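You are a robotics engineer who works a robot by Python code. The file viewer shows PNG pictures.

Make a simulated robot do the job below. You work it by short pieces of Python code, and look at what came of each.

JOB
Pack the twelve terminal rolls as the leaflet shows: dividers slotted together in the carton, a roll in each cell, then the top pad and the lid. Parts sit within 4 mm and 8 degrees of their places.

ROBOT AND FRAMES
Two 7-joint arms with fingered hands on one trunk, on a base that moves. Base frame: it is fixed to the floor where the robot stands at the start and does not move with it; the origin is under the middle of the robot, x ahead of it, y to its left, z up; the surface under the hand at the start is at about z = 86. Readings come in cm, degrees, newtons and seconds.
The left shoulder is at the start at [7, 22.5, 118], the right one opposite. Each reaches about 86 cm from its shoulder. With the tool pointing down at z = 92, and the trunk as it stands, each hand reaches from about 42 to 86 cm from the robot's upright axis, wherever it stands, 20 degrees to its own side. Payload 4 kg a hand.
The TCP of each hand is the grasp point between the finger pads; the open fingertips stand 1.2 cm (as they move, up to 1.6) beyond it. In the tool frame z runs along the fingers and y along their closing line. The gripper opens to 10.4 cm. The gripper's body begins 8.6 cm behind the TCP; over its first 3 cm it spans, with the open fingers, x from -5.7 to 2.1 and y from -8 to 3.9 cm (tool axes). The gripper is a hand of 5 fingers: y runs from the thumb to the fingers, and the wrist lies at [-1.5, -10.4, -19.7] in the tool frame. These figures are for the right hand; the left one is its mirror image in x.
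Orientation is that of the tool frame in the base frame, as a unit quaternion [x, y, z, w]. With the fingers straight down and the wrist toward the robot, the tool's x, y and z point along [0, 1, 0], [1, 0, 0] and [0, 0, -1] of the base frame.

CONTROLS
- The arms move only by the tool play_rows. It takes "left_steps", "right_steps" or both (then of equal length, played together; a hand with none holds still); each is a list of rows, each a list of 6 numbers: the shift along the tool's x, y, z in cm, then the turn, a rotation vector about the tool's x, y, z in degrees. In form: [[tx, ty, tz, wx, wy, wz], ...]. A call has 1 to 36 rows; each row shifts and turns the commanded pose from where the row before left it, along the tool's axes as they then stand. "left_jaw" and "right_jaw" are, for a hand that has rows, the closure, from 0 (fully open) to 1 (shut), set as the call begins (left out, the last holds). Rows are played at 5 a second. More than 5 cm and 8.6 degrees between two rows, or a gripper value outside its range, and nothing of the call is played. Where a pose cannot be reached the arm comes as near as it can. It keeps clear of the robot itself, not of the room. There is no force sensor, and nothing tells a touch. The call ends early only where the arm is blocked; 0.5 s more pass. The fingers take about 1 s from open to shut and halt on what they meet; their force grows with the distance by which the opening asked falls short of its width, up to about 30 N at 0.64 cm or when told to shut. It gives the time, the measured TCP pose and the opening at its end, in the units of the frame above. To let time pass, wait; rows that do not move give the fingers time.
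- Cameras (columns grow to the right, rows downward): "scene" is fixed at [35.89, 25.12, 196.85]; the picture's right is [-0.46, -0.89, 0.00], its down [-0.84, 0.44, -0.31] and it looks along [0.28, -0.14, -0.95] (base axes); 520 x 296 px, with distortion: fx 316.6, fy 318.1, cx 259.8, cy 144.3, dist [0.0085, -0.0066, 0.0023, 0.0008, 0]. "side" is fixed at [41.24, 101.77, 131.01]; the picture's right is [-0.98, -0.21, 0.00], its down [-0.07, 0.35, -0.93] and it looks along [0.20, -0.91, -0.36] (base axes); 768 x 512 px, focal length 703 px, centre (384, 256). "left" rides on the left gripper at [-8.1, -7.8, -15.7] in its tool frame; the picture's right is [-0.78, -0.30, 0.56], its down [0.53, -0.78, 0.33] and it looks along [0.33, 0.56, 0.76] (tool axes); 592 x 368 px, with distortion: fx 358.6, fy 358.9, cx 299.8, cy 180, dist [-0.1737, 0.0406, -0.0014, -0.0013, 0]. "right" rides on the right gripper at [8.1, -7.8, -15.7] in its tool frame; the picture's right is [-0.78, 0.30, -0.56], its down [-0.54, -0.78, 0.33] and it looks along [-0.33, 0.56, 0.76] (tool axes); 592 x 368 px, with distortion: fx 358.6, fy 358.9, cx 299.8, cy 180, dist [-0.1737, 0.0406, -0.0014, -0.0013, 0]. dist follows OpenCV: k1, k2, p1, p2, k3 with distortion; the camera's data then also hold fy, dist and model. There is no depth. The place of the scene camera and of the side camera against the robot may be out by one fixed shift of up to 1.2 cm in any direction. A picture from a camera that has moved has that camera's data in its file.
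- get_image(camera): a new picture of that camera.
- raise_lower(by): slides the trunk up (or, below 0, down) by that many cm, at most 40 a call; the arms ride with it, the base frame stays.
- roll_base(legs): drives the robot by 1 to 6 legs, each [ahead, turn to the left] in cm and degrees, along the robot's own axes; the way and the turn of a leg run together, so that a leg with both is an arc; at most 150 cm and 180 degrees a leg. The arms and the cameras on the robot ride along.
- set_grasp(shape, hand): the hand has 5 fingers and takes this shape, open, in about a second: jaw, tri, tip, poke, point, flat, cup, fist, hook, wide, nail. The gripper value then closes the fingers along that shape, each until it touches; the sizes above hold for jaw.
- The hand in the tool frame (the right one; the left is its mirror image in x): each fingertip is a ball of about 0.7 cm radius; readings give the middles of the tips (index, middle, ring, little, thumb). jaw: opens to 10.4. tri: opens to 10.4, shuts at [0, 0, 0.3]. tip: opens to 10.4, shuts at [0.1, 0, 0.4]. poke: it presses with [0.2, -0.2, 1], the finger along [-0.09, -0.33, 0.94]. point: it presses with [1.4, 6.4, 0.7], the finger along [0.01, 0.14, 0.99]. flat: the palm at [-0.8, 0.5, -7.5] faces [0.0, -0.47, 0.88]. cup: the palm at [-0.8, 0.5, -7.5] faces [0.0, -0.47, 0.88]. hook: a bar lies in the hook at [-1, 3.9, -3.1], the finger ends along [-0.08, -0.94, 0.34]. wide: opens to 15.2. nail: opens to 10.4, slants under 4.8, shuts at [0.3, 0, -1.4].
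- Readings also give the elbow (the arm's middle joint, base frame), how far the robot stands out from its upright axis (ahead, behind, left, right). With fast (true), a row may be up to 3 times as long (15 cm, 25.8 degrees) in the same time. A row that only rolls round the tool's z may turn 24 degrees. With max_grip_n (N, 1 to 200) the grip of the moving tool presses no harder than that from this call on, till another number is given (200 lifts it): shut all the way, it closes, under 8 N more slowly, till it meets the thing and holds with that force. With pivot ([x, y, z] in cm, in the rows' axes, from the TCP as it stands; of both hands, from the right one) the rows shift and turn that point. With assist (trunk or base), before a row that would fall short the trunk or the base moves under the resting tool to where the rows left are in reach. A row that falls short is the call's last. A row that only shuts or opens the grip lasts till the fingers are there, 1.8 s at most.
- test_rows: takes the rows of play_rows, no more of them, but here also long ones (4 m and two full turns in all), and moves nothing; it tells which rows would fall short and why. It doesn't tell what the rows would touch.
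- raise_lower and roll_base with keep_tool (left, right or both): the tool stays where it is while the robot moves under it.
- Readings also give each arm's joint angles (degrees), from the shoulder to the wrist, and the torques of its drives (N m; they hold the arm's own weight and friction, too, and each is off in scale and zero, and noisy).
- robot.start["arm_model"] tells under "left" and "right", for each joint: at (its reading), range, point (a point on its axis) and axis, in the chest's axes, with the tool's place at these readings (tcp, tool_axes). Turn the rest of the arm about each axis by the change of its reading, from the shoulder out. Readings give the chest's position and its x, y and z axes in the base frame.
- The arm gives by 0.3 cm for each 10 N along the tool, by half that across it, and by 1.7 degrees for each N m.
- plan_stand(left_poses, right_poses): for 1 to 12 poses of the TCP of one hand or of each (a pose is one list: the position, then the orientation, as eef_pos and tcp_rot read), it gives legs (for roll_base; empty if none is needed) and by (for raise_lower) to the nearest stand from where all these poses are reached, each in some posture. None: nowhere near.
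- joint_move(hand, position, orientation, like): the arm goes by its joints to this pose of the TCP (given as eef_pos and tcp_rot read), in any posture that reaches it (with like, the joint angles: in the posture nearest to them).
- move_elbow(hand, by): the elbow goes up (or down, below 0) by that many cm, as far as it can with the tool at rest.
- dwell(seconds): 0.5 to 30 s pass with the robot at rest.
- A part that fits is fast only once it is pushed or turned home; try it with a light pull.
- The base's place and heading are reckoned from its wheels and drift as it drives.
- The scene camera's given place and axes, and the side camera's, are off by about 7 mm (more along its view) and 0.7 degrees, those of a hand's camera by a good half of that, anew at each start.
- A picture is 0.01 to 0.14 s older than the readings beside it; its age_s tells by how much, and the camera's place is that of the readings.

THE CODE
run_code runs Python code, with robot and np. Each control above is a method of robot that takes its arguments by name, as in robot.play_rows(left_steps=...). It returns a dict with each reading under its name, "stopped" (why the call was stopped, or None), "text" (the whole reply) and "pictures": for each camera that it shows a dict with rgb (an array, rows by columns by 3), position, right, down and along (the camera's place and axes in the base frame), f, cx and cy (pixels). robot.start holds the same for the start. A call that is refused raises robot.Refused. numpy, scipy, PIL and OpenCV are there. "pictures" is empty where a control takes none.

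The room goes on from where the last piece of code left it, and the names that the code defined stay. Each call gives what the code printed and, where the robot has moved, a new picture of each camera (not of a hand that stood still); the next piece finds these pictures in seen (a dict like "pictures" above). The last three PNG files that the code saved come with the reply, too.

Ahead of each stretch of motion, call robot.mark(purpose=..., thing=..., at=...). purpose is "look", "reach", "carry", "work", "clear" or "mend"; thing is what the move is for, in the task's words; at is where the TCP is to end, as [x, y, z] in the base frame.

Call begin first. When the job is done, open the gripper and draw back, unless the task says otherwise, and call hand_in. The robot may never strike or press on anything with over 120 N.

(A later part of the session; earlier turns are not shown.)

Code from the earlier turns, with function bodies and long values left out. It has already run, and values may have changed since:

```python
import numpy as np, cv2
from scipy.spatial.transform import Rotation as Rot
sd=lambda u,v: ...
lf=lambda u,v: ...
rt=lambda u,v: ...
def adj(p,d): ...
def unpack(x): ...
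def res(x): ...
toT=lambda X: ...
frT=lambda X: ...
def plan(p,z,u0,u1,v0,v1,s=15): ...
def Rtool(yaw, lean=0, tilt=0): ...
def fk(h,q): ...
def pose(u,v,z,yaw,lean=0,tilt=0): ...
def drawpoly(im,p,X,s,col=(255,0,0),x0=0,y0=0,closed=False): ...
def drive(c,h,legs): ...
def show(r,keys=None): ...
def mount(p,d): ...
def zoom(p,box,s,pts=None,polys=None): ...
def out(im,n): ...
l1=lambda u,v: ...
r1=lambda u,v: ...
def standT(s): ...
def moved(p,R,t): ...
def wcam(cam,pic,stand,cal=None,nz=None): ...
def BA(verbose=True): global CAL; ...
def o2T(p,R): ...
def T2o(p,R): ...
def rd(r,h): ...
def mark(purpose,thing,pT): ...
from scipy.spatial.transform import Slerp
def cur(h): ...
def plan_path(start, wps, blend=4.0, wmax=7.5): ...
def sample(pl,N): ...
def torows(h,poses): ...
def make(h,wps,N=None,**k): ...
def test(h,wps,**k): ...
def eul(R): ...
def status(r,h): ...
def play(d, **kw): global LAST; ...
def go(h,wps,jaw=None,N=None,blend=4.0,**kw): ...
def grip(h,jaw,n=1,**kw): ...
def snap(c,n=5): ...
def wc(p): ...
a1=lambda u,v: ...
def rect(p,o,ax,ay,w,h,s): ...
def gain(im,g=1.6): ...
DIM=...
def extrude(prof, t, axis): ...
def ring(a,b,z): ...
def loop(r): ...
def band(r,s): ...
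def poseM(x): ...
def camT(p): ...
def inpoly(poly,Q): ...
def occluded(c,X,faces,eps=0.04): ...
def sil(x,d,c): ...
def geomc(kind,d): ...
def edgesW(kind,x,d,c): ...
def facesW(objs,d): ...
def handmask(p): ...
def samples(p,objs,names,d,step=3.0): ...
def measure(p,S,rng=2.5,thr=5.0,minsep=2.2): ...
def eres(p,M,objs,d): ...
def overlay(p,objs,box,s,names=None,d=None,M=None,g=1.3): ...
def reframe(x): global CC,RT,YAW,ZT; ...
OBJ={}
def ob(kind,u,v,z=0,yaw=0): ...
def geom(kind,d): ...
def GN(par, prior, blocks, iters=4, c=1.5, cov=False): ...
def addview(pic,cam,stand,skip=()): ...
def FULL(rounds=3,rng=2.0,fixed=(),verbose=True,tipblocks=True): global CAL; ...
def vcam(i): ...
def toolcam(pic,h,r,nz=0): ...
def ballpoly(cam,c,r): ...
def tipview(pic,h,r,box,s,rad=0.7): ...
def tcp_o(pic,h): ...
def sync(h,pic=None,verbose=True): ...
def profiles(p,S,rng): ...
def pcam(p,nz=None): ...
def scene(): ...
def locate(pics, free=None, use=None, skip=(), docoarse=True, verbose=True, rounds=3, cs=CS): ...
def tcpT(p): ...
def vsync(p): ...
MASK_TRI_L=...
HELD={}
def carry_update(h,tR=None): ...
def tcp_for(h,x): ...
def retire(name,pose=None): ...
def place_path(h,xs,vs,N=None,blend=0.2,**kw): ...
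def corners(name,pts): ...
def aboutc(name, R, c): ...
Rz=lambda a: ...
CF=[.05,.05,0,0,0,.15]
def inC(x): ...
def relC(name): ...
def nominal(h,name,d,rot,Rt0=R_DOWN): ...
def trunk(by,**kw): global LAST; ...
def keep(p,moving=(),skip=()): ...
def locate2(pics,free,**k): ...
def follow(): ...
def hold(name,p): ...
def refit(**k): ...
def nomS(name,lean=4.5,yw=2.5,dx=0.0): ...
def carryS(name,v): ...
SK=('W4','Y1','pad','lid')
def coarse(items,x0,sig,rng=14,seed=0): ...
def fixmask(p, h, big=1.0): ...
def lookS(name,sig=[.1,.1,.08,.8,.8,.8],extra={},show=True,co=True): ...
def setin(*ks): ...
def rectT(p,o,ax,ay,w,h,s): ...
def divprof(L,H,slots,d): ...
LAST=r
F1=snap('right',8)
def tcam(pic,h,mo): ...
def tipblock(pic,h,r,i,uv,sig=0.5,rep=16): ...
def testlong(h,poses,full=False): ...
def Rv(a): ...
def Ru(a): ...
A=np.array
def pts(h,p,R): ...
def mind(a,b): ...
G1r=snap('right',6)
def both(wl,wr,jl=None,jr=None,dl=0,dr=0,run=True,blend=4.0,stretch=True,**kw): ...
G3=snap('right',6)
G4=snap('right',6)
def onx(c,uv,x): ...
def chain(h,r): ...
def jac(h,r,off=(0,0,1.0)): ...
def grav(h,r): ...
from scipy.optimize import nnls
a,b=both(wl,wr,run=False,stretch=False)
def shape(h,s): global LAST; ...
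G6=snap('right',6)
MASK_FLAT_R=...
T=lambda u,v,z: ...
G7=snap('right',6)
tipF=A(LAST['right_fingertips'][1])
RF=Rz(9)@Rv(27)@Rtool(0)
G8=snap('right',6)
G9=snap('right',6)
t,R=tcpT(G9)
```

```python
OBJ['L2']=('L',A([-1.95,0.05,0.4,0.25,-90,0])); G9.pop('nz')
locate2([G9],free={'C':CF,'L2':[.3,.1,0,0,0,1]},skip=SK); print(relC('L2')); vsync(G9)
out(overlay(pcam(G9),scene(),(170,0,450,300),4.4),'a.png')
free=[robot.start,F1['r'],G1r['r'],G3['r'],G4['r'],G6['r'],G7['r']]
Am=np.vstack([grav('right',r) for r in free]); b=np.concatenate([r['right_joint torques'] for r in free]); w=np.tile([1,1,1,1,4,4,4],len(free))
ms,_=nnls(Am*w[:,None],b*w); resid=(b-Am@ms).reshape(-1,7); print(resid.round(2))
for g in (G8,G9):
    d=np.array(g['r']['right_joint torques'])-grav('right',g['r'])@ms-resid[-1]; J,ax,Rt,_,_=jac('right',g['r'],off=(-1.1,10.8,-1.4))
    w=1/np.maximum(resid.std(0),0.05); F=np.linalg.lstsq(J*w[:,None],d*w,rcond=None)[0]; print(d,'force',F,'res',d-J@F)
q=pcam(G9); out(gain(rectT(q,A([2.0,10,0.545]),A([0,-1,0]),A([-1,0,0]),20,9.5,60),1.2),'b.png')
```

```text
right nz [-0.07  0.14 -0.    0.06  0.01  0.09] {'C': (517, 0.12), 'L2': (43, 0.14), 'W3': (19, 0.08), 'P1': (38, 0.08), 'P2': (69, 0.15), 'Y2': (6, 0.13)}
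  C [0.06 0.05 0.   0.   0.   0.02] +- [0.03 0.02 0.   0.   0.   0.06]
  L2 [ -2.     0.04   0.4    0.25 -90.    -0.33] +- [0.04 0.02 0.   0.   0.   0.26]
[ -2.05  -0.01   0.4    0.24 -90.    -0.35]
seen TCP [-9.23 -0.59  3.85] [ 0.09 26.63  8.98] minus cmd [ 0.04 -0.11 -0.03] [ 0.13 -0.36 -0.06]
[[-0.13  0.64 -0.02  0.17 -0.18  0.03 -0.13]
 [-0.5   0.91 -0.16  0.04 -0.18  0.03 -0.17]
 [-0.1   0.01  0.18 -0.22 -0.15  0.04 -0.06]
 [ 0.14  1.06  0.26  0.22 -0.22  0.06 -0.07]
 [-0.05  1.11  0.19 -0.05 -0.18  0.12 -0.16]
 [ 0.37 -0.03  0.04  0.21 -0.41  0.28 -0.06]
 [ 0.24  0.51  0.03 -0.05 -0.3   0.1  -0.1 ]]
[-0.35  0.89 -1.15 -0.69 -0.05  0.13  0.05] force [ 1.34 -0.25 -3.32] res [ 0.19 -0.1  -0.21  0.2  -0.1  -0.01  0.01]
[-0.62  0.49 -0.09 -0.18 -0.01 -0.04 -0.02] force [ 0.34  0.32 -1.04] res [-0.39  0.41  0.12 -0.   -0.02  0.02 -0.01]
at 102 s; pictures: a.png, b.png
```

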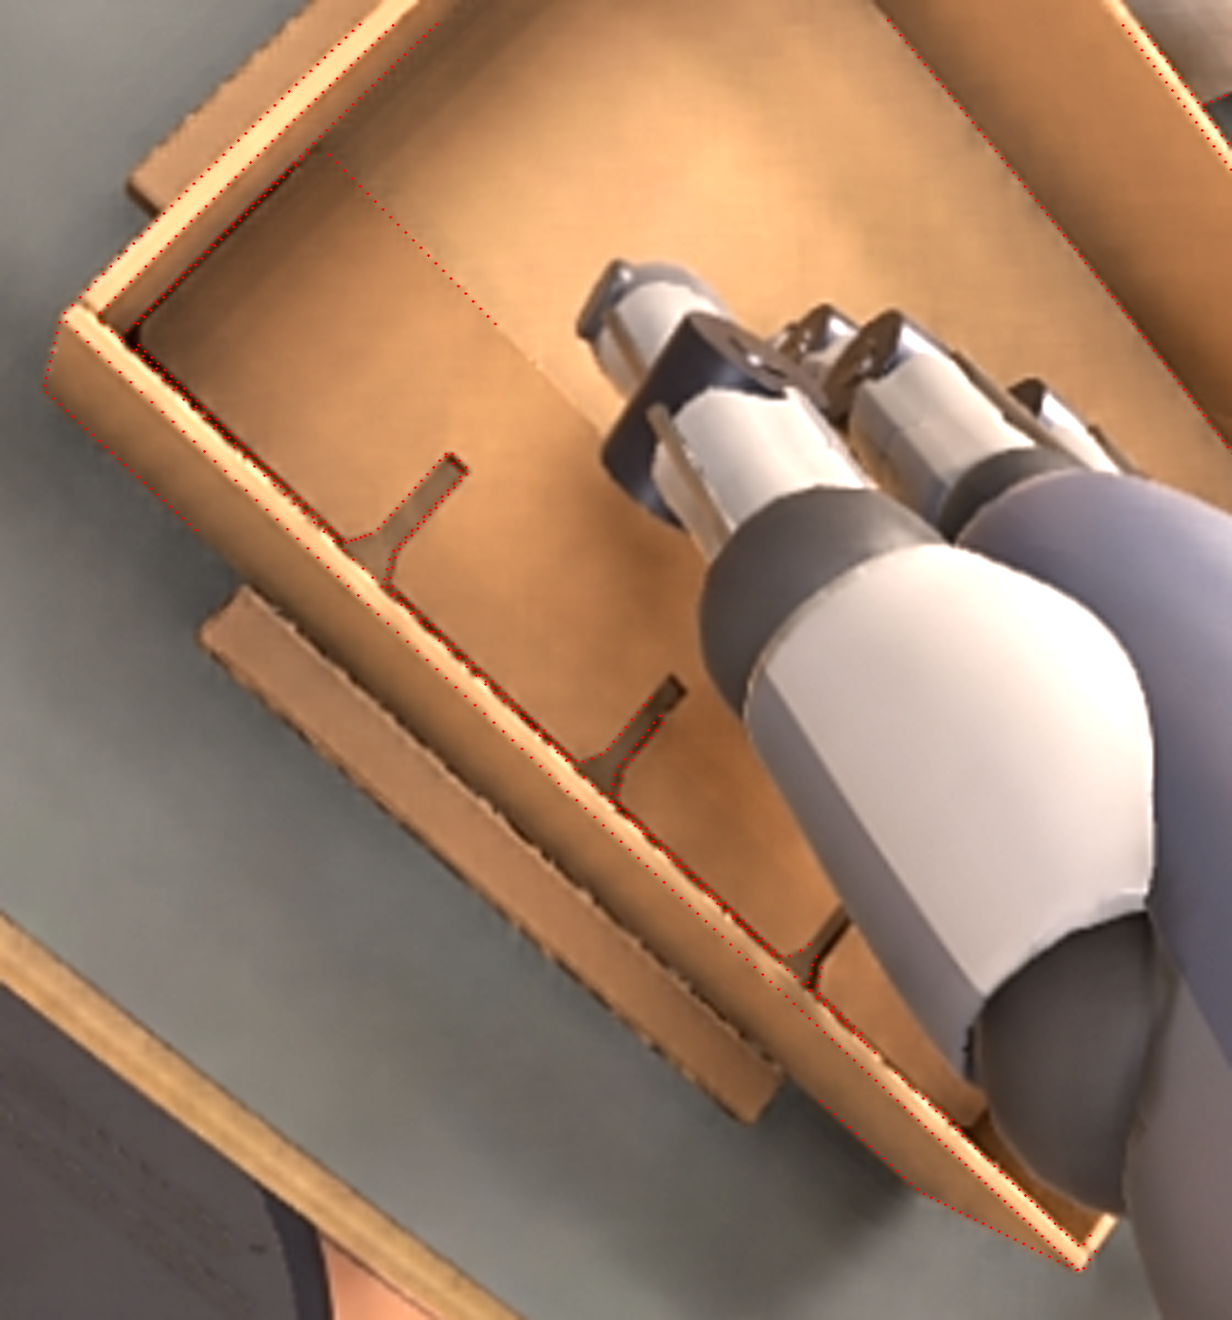

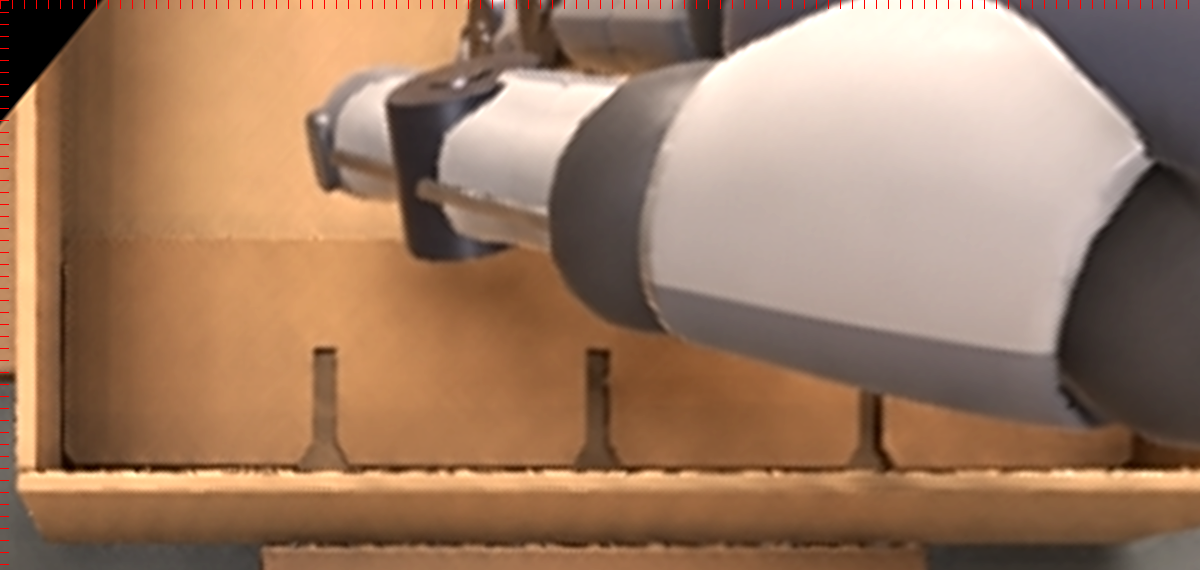

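```python
tipF=A([-1.14,10.68,-2.05]); t,R=cur('right'); c0=t+R@tipF; print(c0)
RF0=R; RF=Rv(64)@Rtool(0)
def tippath(h,tip,keys,n):
    # keys: [(tip position,R)] ; straight in tip space with slerp
    t,R=cur(h); P=[t+R@tip]+[A(k[0],float) for k in keys]; Rs=[R]+[k[1] for k in keys]; w=[]
    for i,k in enumerate(keys):
        sl=Slerp([0,1],Rot.from_matrix([Rs[i],Rs[i+1]]))
        for f in np.linspace(0,1,n[i]+1)[1:]:
            Rq=sl(f).as_matrix(); w.append((P[i]*(1-f)+P[i+1]*f-Rq@tip,Rq,k[2],0.3))
    return w
w=tippath('right',tipF,[(c0+[0,0,1.3],RF0,1.0),([-4.9,0.05,2.3],RF,2.5)],[1,5])
rows,ps=make('right',w); print(len(rows))
for p,R in ps: print([(p+R@A(c)).round(1).tolist() for c in LAST['right_fingertips']])
test('right',w+[(T(-5.9,0,0.9),RF,1),(T(-2,0,0.9),RF,1)])
```

```text
[ 1.28 -0.09  0.89]
10
[[0.1, 2.0, 2.5], [1.4, -0.1, 1.7], [0.9, -2.4, 2.4], [-0.0, -4.6, 4.5], [-2.8, 4.5, 6.3]]
[[0.0, 2.1, 3.1], [1.2, -0.1, 2.2], [0.8, -2.4, 2.9], [-0.1, -4.6, 5.0], [-2.8, 4.5, 6.9]]
[[-0.4, 2.1, 3.2], [0.7, -0.0, 2.2], [0.3, -2.3, 3.0], [-0.6, -4.5, 5.1], [-3.0, 4.6, 7.1]]
[[-1.2, 2.1, 3.3], [-0.2, -0.0, 2.3], [-0.6, -2.3, 3.0], [-1.3, -4.5, 5.3], [-3.3, 4.7, 7.4]]
[[-2.1, 2.2, 3.3], [-1.3, -0.0, 2.3], [-1.7, -2.3, 3.1], [-2.1, -4.4, 5.5], [-3.7, 4.8, 7.7]]
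[[-3.1, 2.2, 3.4], [-2.5, 0.0, 2.3], [-2.8, -2.2, 3.2], [-3.0, -4.3, 5.6], [-4.0, 5.0, 7.9]]
[[-3.9, 2.3, 3.5], [-3.5, 0.0, 2.3], [-3.7, -2.2, 3.2], [-3.8, -4.3, 5.7], [-4.3, 5.1, 8.0]]
[[-4.5, 2.3, 3.5], [-4.2, 0.0, 2.3], [-4.4, -2.2, 3.3], [-4.3, -4.2, 5.7], [-4.5, 5.1, 8.0]]
[[-4.8, 2.3, 3.5], [-4.6, 0.1, 2.3], [-4.9, -2.2, 3.3], [-4.6, -4.2, 5.7], [-4.6, 5.2, 8.0]]
[[-5.0, 2.3, 3.5], [-4.8, 0.1, 2.3], [-5.0, -2.1, 3.3], [-4.8, -4.2, 5.8], [-4.7, 5.2, 8.0]]
14 rows: every row is in reach
at 102 s; pictures: scene, side
```

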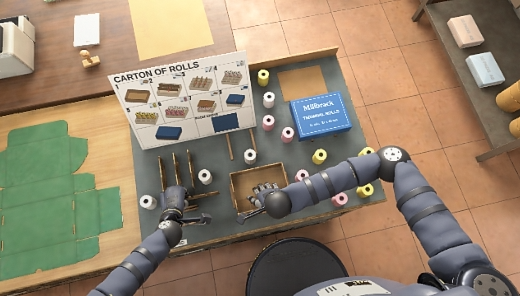

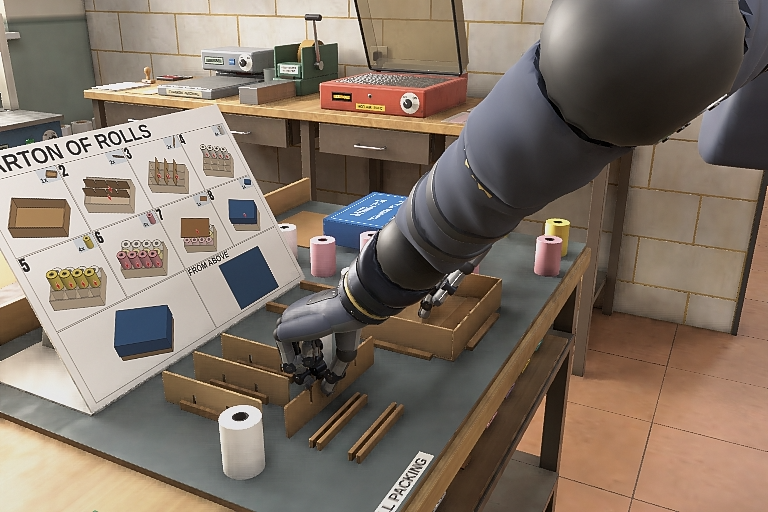

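```python
go('right',w)
print(LAST['right_fingertips'])
H1=snap('right',6); H1['mask']=MASK_FLAT_R; H1s=snap('side',8)
locate2([H1],free={'C':CF,'L2':[.1,.1,0,0,0,1]},skip=SK); t,R=vsync(H1); print(relC('L2'),[(t+R@A(c)).round(2) for c in LAST['right_fingertips']])
out(overlay(pcam(H1),scene(),(150,0,500,300),3.6),'a.png'); q=pcam(H1s)
out(gain(zoom(q,(420,230,520,350),9,polys=[ballpoly(q,t+R@A(c),0.68) for c in LAST['right_fingertips']]),1.2),'b.png')
```

```text
right t 104.8 at [-11.38   0.98  11.11] rot [-0.74 64.21 -0.55] err [ 0.05 -0.21  0.11] [-0.32  0.21  0.11] w 9.61 elbow [ -6. -31.  31.] q [67.7, -4.2, -88.4, 75.7, -85.8, 93.6, -101.8]  
[[1.14, 9.57, -2.5], [-1.06, 10.65, -1.96], [-3.3, 9.82, -2.43], [-5.39, 7.63, -3.7], [3.98, 5.64, -4.73]]
right nz [-0.07  0.04  0.03  0.   -0.03  0.  ] {'C': (310, 0.07), 'L2': (153, 0.24), 'P3': (108, 0.25)}
  C [ 0.05  0.06  0.    0.    0.   -0.06] +- [0.02 0.02 0.   0.   0.   0.08]
  L2 [ -2.     0.05   0.4    0.25 -90.    -1.18] +- [0.02 0.02 0.   0.   0.   0.2 ]
seen TCP [-11.56   1.19  11.1 ] [-0.65 64.07 -0.45] minus cmd [-0.13  0.    0.1 ] [-0.28  0.07  0.13]
[ -2.05  -0.01   0.4    0.3  -90.    -1.14] [array([-5.13,  2.31,  3.58]), array([-5.14,  0.11,  2.38]), array([-5.07, -2.13,  3.35]), array([-4.88, -4.21,  5.88]), array([-4.85,  5.17,  8.07])]
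at 105 s; pictures: scene, right, side, a.png, b.png
```

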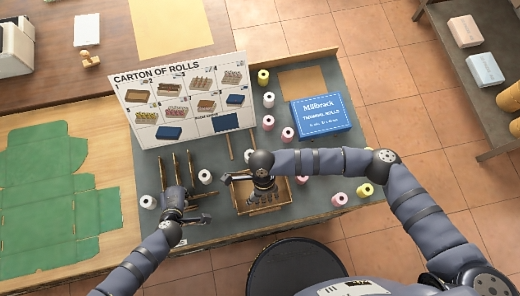

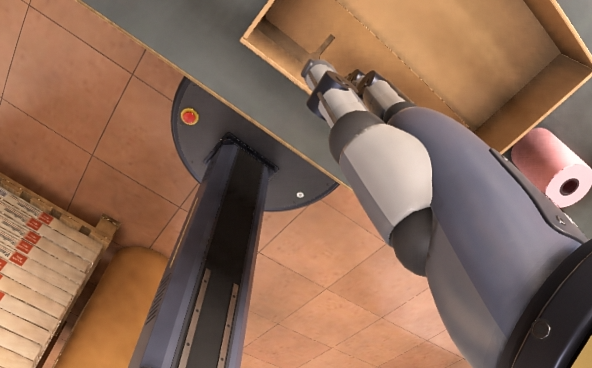

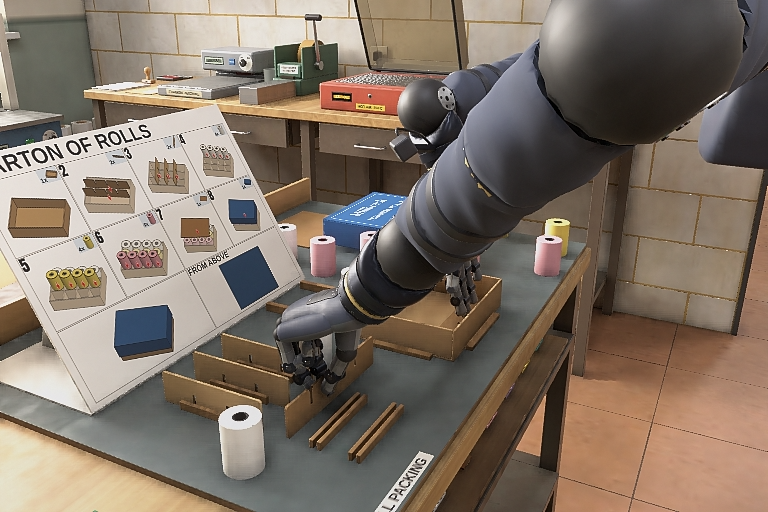

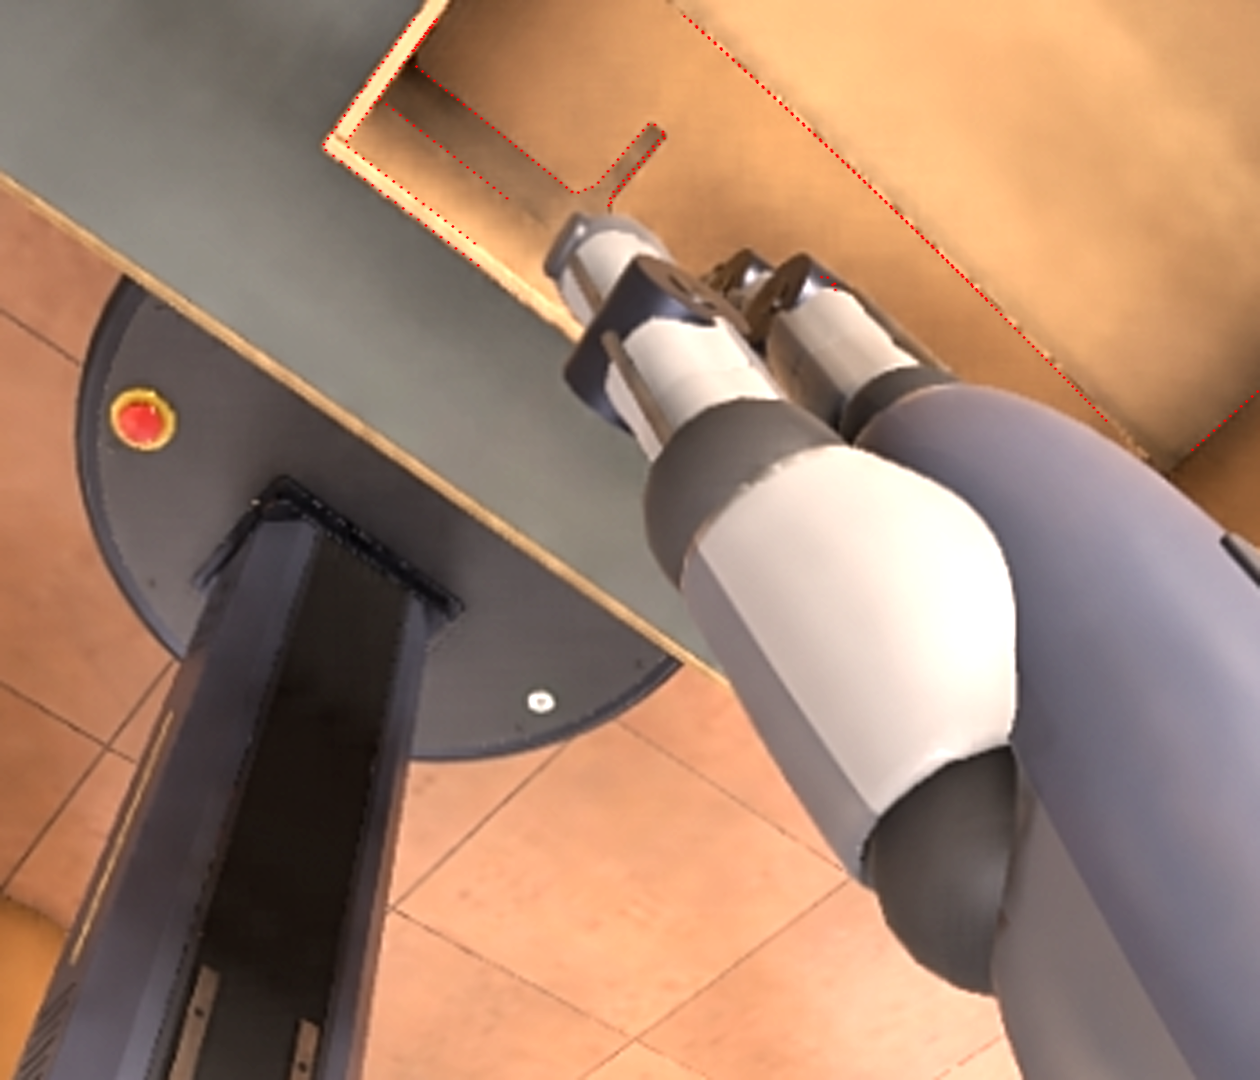

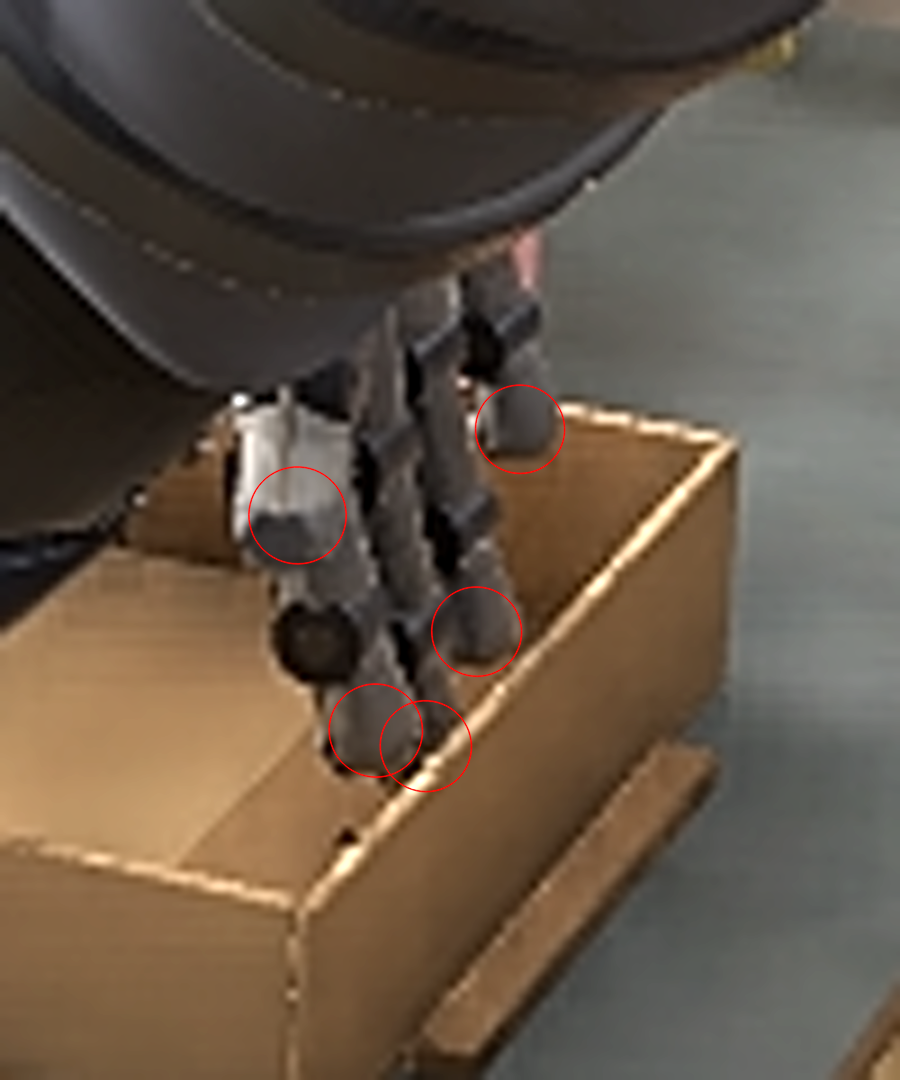

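```python
tipF=A([-1.1,10.67,-2.02]); RF=Rv(55)@Rtool(0); vm=OBJ['L2'][1][1]+0.07
print([(T(-5.82,vm,1.14)+RF@A(c)).round(2) for c in LAST['right_fingertips']])
w=tippath('right',tipF,[([-5.55,vm,1.9],RF,0.6),([-5.84,vm,1.55],RF,0.3)],[2,1])+[(T(-5.84,vm,0.95),RF,0.25,0),(T(-4.6,vm,0.95),RF,0.4)]
go('right',w,blend=0)
print(LAST['right_fingertips'],LAST['right_joint torques'])
H2=snap('right',6); H2['mask']=MASK_FLAT_R; OBJ['L2'][1][0]+=0.5
locate2([H2],free={'C':CF,'L2':[.5,.1,0,0,0,1]},skip=SK); t,R=tcpT(H2); print(relC('L2'),t+R@A(LAST['right_fingertips'][1]))
out(overlay(pcam(H2),scene(),(150,0,500,300),3.6),'a.png')
```

```text
[array([-6.06,  2.36,  2.32]), array([-5.88,  0.16,  1.12]), array([-5.97, -2.08,  2.07]), array([-6.19, -4.17,  4.59]), array([-6.49,  5.2 ,  6.81])]
right t 107.7 at [-12.36   1.23   8.64] rot [-0.06 54.51 -0.35] err [0.01 0.01 0.11] [-0.04 -0.49 -0.3 ] w 9.61 elbow [ -6. -31.  32.] q [68.8, -2.9, -93.2, 84.1, -93.4, 87.2, -94.6]  
[[1.14, 9.57, -2.5], [-1.11, 10.01, -1.46], [-3.3, 9.82, -2.43], [-5.39, 7.63, -3.7], [3.98, 5.64, -4.73]] [12.93, -1.26, 4.66, 0.53, -0.77, -0.15, -0.09]
right nz [-0.08  0.03 -0.02 -0.08 -0.07  0.01] {'C': (332, 0.08), 'L2': (107, 0.19), 'P3': (100, 0.22)}
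  C [ 0.04  0.08  0.    0.    0.   -0.01] +- [0.02 0.02 0.   0.   0.   0.08]
  L2 [ -1.98   0.07   0.4    0.25 -90.    -0.91] +- [0.02 0.02 0.   0.   0.   0.19]
[ -2.03  -0.01   0.4    0.26 -90.    -0.9 ] [-5.55  0.22  1.35]
at 108 s; pictures: scene, right, side, a.png
```

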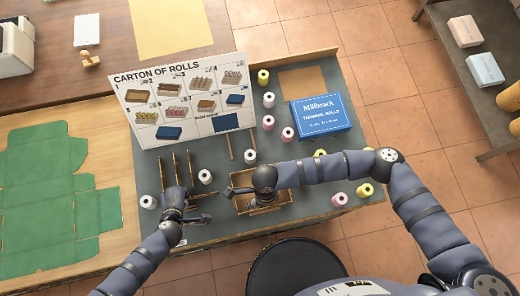

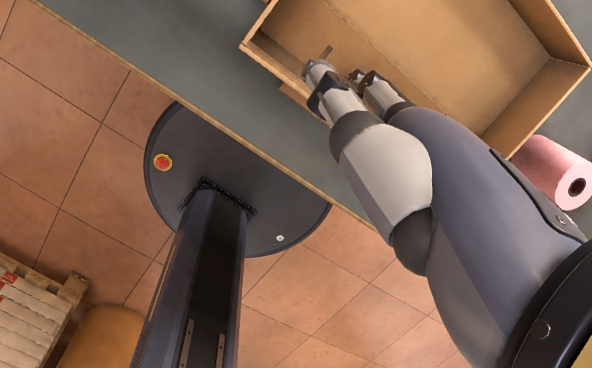

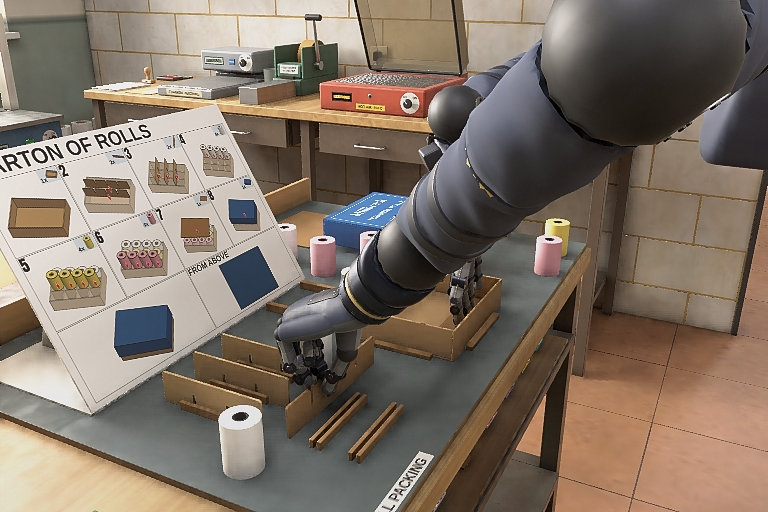

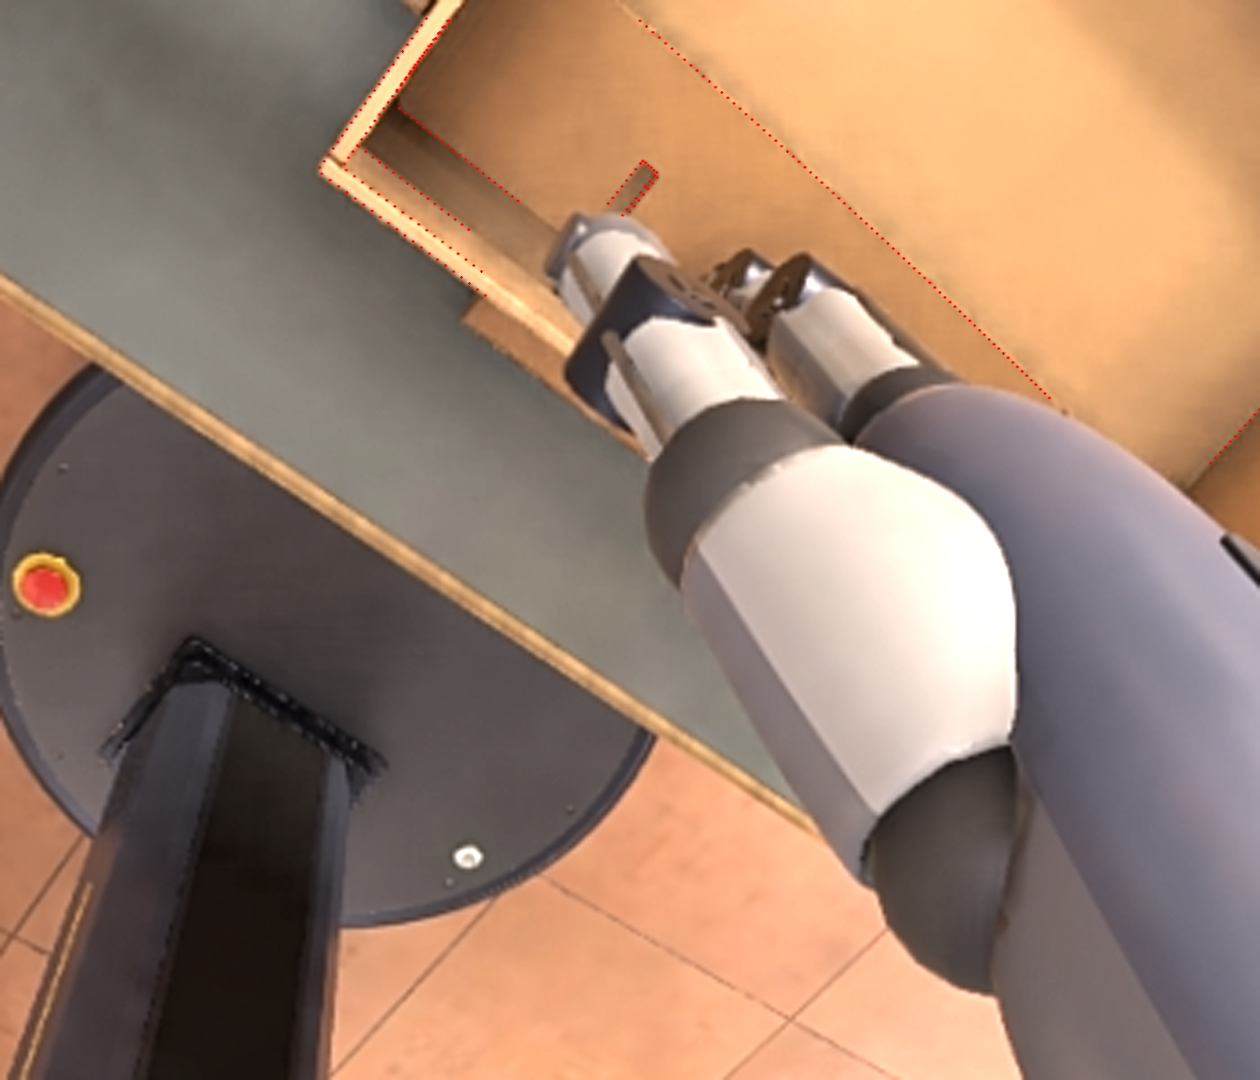

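```python
def force(r,r0,off,h='right'):
    d=np.array(r[h+'_joint torques'])-grav(h,r)@ms-(np.array(r0[h+'_joint torques'])-grav(h,r0)@ms); J,ax,Rt,_,_=jac(h,r,off=off)
    w=1/np.maximum(resid.std(0),0.05); F=np.linalg.lstsq(J*w[:,None],d*w,rcond=None)[0]; print(d,'force',F,'res',d-J@F)
force(H2['r'],H1['r'],(-1.1,10.6,-1.1))
H2s=snap('side',10); q=pcam(H2s); t,R=tcpT(H2)
out(gain(zoom(q,(430,250,510,345),11,polys=[ballpoly(q,t+R@A(c),0.68) for c in LAST['right_fingertips']]),1.3),'b.png')
print(t+R@A(LAST['right_fingertips'][1]),t+R@tipF)
```

```text
[-0.8   1.56 -1.35 -1.45 -0.81 -0.08 -0.04] force [ 2.43  0.3  -5.66] res [-0.12  0.2   0.06 -0.1   0.03  0.03 -0.05]
[-5.55  0.22  1.35] [-4.71  0.23  1.14]
at 108 s; pictures: b.png
```

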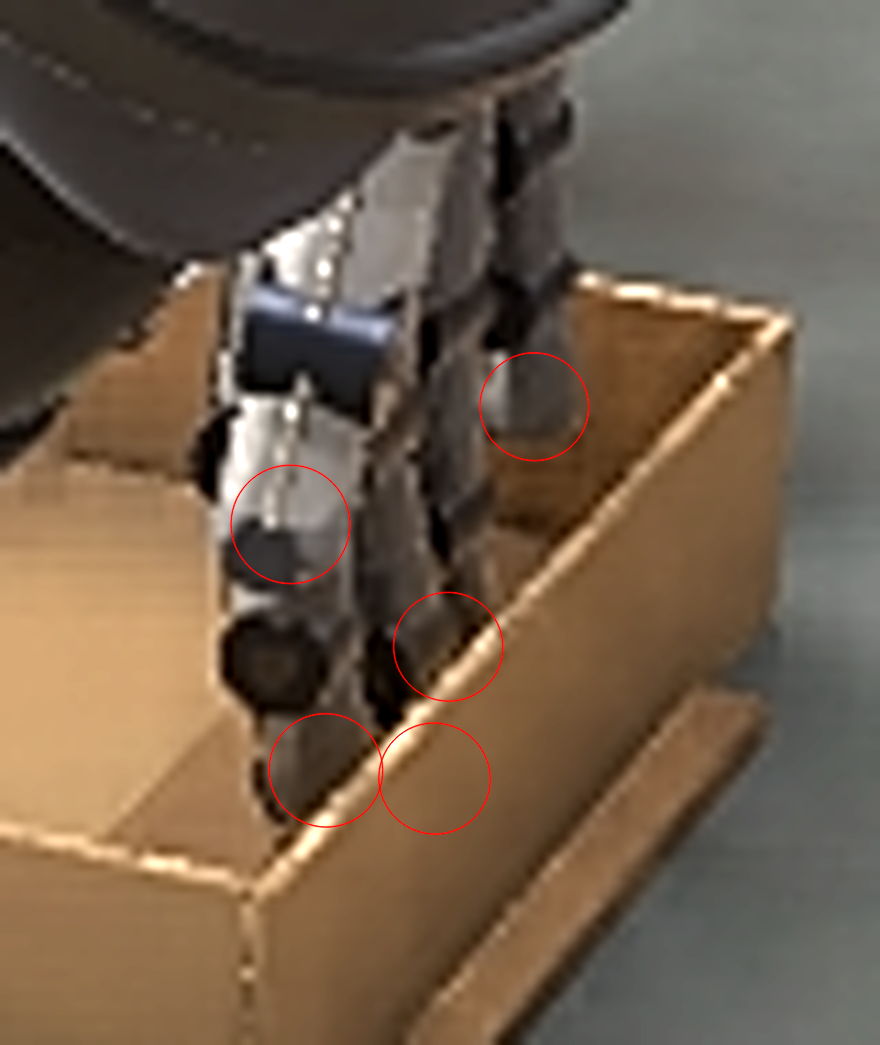

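```python
go('right',[(T(-3.6,vm,1.02),RF,0.4)],blend=0)
print(LAST['right_fingertips'],LAST['right_joint torques'])
H3=snap('right',6); H3['mask']=MASK_FLAT_R; OBJ['L2'][1][0]+=0.5
locate2([H3],free={'C':CF,'L2':[.6,.1,0,0,0,1]},skip=SK); t,R=tcpT(H3); print(relC('L2'),t+R@A(LAST['right_fingertips'][1]),t+R@tipF)
force(H3['r'],H1['r'],(-1.1,10.6,-1.1))
out(overlay(pcam(H3),scene(),(150,0,500,300),3.6),'a.png')
```

```text
right t 108.8 at [-11.21   1.29   8.82] rot [ 0.14 54.49  0.04] err [0.16 0.07 0.22] [ 0.08 -0.51 -0.07] w 9.61 elbow [ -6. -31.  32.] q [69.2, -3.2, -92.8, 81.9, -92.9, 87.4, -96.6]  
[[1.14, 9.57, -2.5], [-1.01, 11.05, -2.65], [-3.3, 9.82, -2.43], [-5.39, 7.63, -3.7], [3.98, 5.64, -4.73]] [12.9, -1.7, 5.1, 1.18, -0.19, 0.03, -0.11]
right nz [-0.04  0.11  0.04 -0.04  0.04  0.1 ] {'C': (384, 0.09), 'L2': (78, 0.21), 'P3': (97, 0.24), 'Y2': (3, 0.12)}
  C [ 0.05  0.06  0.    0.    0.   -0.01] +- [0.02 0.02 0.   0.   0.   0.08]
  L2 [ -1.88   0.06   0.4    0.25 -90.    -1.95] +- [0.03 0.02 0.   0.   0.   0.28]
[ -1.93  -0.     0.4    0.25 -90.    -1.95] [-2.82  0.35  1.26] [-3.55  0.26  1.21]
[-1.06  1.09 -0.89 -0.74 -0.23  0.08 -0.07] force [ 0.62 -0.15 -3.35] res [-0.26  0.41  0.12 -0.17  0.04  0.05 -0.08]
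at 109 s; pictures: scene, right, side, a.png
```

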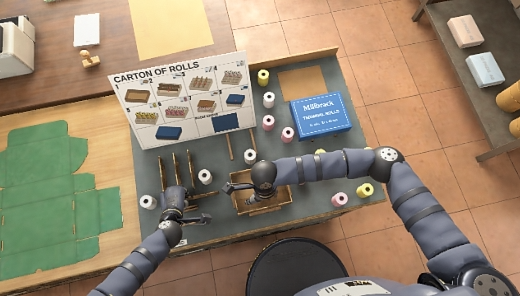

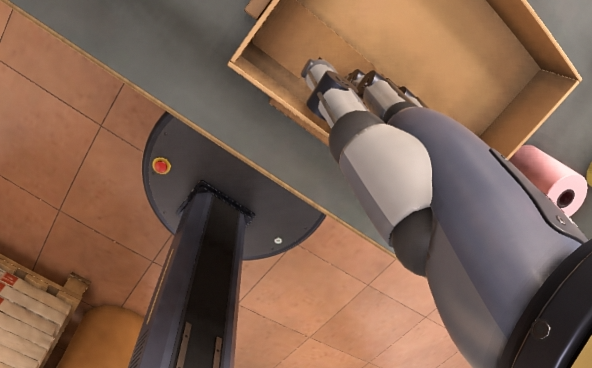

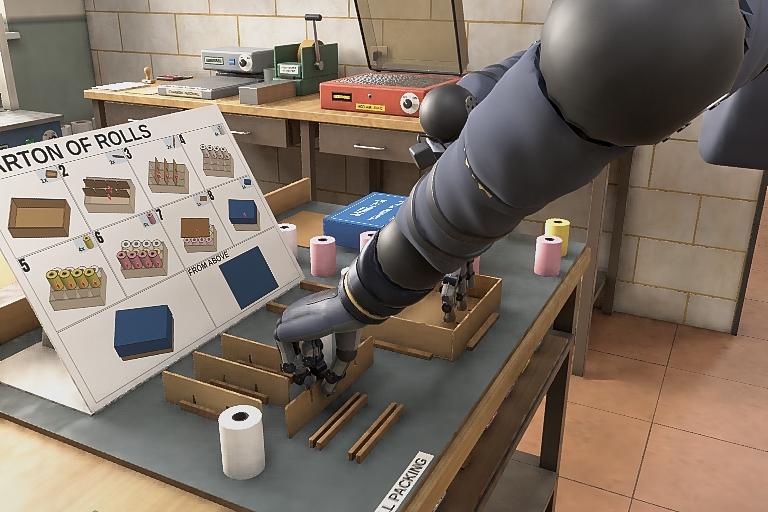

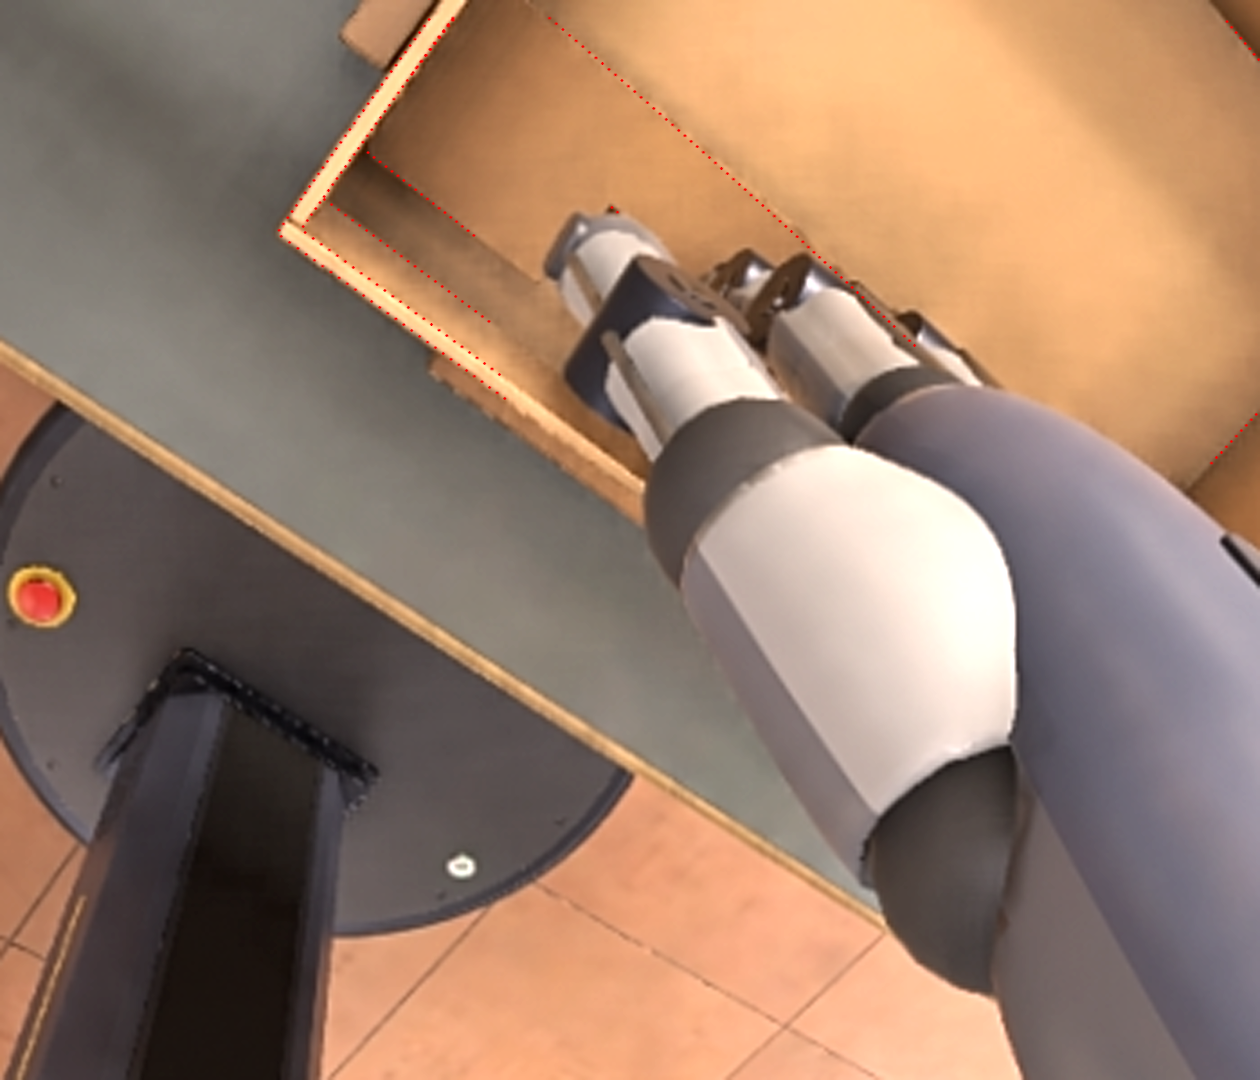

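```python
vsync(H3)
H3l=snap('left',6); H3l['mask']=MASK_TRI_L; locate2([H3l],free={'L1':[.15,.15,.1,1,1.5,1.5]},skip=SK); hold('L1',H3l); vsync(H3l); print(LAST['left_fingertips'])
RP=Rz(-5)@Rv(5)@Ru(26); cor=A([0,-DIM['Ll']/2,0])
def pushpose(u,v,z): return np.r_[A([u,v,z])-RP@cor,np.degrees(Rot.from_matrix(RP).as_rotvec())]
x0=OBJ['L1'][1]
xs=[x0+[0,0,2.0,0,0,0],A([1.0,21.5,7.5,4,0,0]),pushpose(-5.6,0.5,7.0),pushpose(-6.1,-1.0,4.5),pushpose(-6.1,-1.0,1.8)]
wl=[tcp_for('left',x)+(v,b) for x,v,b in zip(xs,[1.5,3,4.5,2.5,1.5],[0.8,2,1.5,0.8,0])]
t,R=cur('right'); c0=t+R@tipF
wr=tippath('right',tipF,[(c0+[0,0,5.5],R,2.5)],[1])+[(A([-6,-12,15.]),Rz(10)@Rv(30)@Rtool(0),4.5,3),(A([-1,-21,12.]),Rtool(15),4.5)]
a,b=both(wl,wr,dl=2,run=False,stretch=False)
nm,d,Rr=HELD['left']
for (p,R),(q,Q) in zip(a,b): print(p.round(1),'corner',(p+R@d+R@Rr@cor).round(1),'| right',q.round(1),'tip',(q+Q@tipF).round(1))
testlong('left',[w_[:2] for w_ in wl]+[tcp_for('left',pushpose(-6.2,-1,0.3)),tcp_for('left',pushpose(-2.1,-1,0.3))]);
```

```text
seen TCP [-11.38   1.37   8.73] [ 0.23 54.56  0.01] minus cmd [-0.01  0.14  0.13] [ 0.13 -0.44 -0.18]
left nz [ 0.02 -0.    0.16 -0.01 -0.2  -0.08] {'C': (127, 0.14), 'L1': (281, 0.09), 'S2': (68, 0.17), 'S3': (142, 0.33), 'W1': (31, 0.12), 'W2': (173, 0.18)}
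  L1 [ 2.12 23.07 -0.05  0.01  2.36 -1.4 ] +- [0.02 0.01 0.03 0.25 0.15 0.16]
in hand [-2.07 -0.63  3.21] [ 2.54  7.95 -0.9 ]
seen TCP [ 2.45 25.28  3.11] [-2.59 -5.56 -0.32] minus cmd [-0.01  0.23 -0.06] [ 0.16  0.16 -0.11]
[[-0.88, 0.47, 0.5], [0.94, 0.48, 0.36], [2.59, -0.43, -6.56], [3.66, -0.69, -7.02], [-0.04, -0.9, 0.34]]
Traceback (most recent call last):
  File "code91", line 10, in <module>
    a,b=both(wl,wr,dl=2,run=False,stretch=False)
        ~~~~^^^^^^^^^^^^^^^^^^^^^^^^^^^^^^^^^^^^
  File "code73", line 8, in both
    if 'every row' not in t['text']: raise RuntimeError(t['text'])
                                     ^^^^^^^^^^^^^^^^^^^^^^^^^^^^^
RuntimeError: left hand would fall short: row 9, 10 (row 9: joint 4 at its end (1 is at the shoulder); short by 1.0 cm and 1.0 degrees; another posture of the arm reaches the last pose; with assist the robot looks for a place from which the rows are in reach)
left fingertips at the last pose, as now bent (base frame): [[51.6, 21.1, 95.7], [52.2, 22.6, 96.5], [50.6, 21.9, 103.5], [50.7, 22.8, 104.4], [50.6, 22.3, 96.2]]
right fingertips at the last pose, as now bent (base frame): [[57.4, -5.6, 101.2], [58.9, -7.6, 101.3], [57.6, -10.0, 101.1], [55.4, -12.1, 102.3], [53.5, -2.7, 103.4]]
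at 109 s; pictures: scene, side
```

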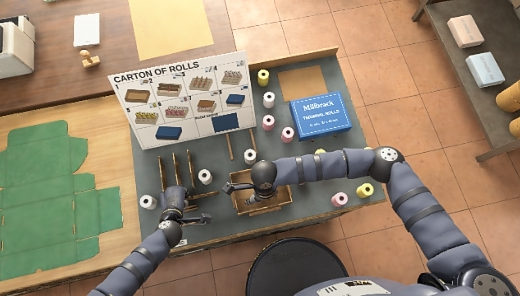

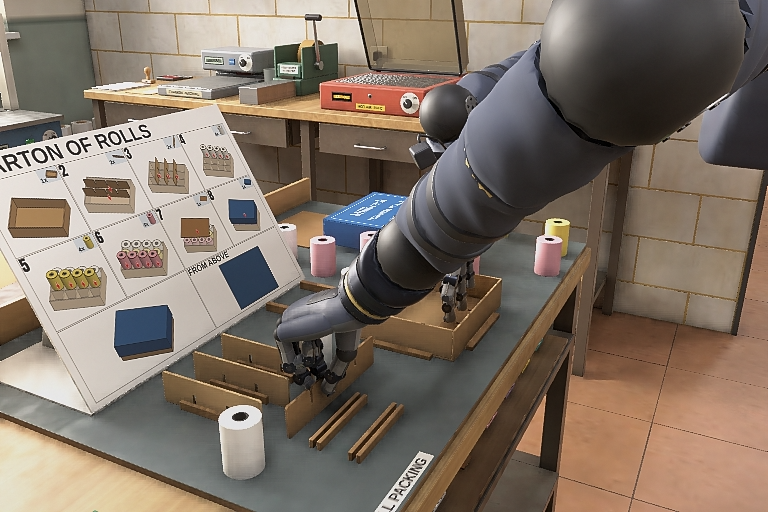

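```python
RP=Rz(-5)@Rv(11)@Ru(26)
xs=[x0+[0,0,2.0,0,0,0],A([1.5,21.5,7.5,4,3,0]),pushpose(-3.6,0.5,6.8),pushpose(-5.6,-1.0,4.0),pushpose(-6.1,-1.0,1.6)]
wl=[tcp_for('left',x)+(v,b) for x,v,b in zip(xs,[1.5,3,4.5,2.5,1.5],[0.8,2,1.5,0.8,0])]
a,b=both(wl,wr,dl=2,run=False,stretch=False)
nm,d,Rr=HELD['left']
for (p,R),(q,Q) in zip(a,b): print(p.round(1),'corner',(p+R@d+R@Rr@cor).round(1),'mid',(p+R@d).round(1),'| right',q.round(1),'tip',(q+Q@tipF).round(1))
testlong('left',[w_[:2] for w_ in wl]+[tcp_for('left',pushpose(-6.2,-1,0.3)),tcp_for('left',pushpose(-2.1,-1,0.3))]);
```

```text
14 rows ok 12 13 [11.6, 13.0, 14.1, 15.1, 15.9, 16.6, 15.9, 13.3, 10.8, 9.5, 10.1, 11.0, 12.0, 12.3]
[ 2.5 25.3  3.1] corner [ 1.9 14.2 -0. ] mid [ 2.1 23.1 -0. ] | right [-11.4   1.4   9.7] tip [-3.6  0.3  2.1]
[ 2.5 25.3  3.1] corner [ 1.9 14.2 -0. ] mid [ 2.1 23.1 -0. ] | right [-11.4   1.4  11.9] tip [-3.6  0.3  4.3]
[ 2.5 25.3  4. ] corner [ 1.9 14.2  0.9] mid [ 2.1 23.1  0.9] | right [-11.3   1.3  14.2] tip [-3.5  0.2  6.7]
[ 2.4 25.1  5.5] corner [ 1.9 14.   2.3] mid [ 2.1 22.9  2.3] | right [-10.3  -1.4  14.4] tip [-1.8 -2.1  7.6]
[ 2.2 24.4  7.8] corner [ 1.7 13.4  4.3] mid [ 1.8 22.3  4.6] | right [-8.8 -4.9 14.6] tip [ 0.4 -5.2  8.8]
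[ 1.8 23.2 10.4] corner [ 1.4 12.3  6.5] mid [ 1.5 21.2  7.1] | right [-7.4 -8.6 14.8] tip [ 2.5 -8.4 10.1]
[ 1.1 20.2 11.6] corner [0.3 9.7 6.8] mid [ 0.7 18.5  8.2] | right [ -5.9 -12.1  14.7] tip [  4.4 -11.3  11.2]
[ 0.3 16.1 12.6] corner [-1.1  6.2  6.7] mid [-0.4 14.8  9. ] | right [ -4.7 -14.3  14.2] tip [  5.9 -13.3  12. ]
[-0.6 12.2 13.6] corner [-2.5  3.   6.7] mid [-1.4 11.3  9.9] | right [ -3.6 -16.4  13.5] tip [  7.2 -15.1  12.7]
[-1.3  9.3 14. ] corner [-3.6  0.8  6.5] mid [-2.2  8.8 10.3] | right [ -2.5 -18.4  12.9] tip [  8.3 -16.9  13.2]
[-2.5  8.  12.6] corner [-4.8 -0.4  5.1] mid [-3.4  7.5  8.9] | right [ -1.7 -19.8  12.4] tip [  9.  -18.2  13.7]
[-3.3  7.5 11.2] corner [-5.7 -1.   3.6] mid [-4.2  6.9  7.5] | right [ -1.2 -20.7  12.1] tip [  9.4 -19.   13.9]
[-3.6  7.4  9.8] corner [-6.  -1.   2.3] mid [-4.5  6.9  6.1] | right [ -1. -21.  12.] tip [  9.6 -19.3  14. ]
[-3.7  7.4  9.2] corner [-6.1 -1.   1.6] mid [-4.7  6.9  5.4] | right [ -1. -21.  12.] tip [  9.6 -19.3  14. ]
left hand would fall short: row 7 (row 7: the arm would meet the other arm; short by 1.0 cm and 0.0 degrees; the last pose is in reach with the trunk moved by -20.0 cm; with assist the robot looks for a place from which the rows are in reach)
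at 109 s; pictures: scene, side
```

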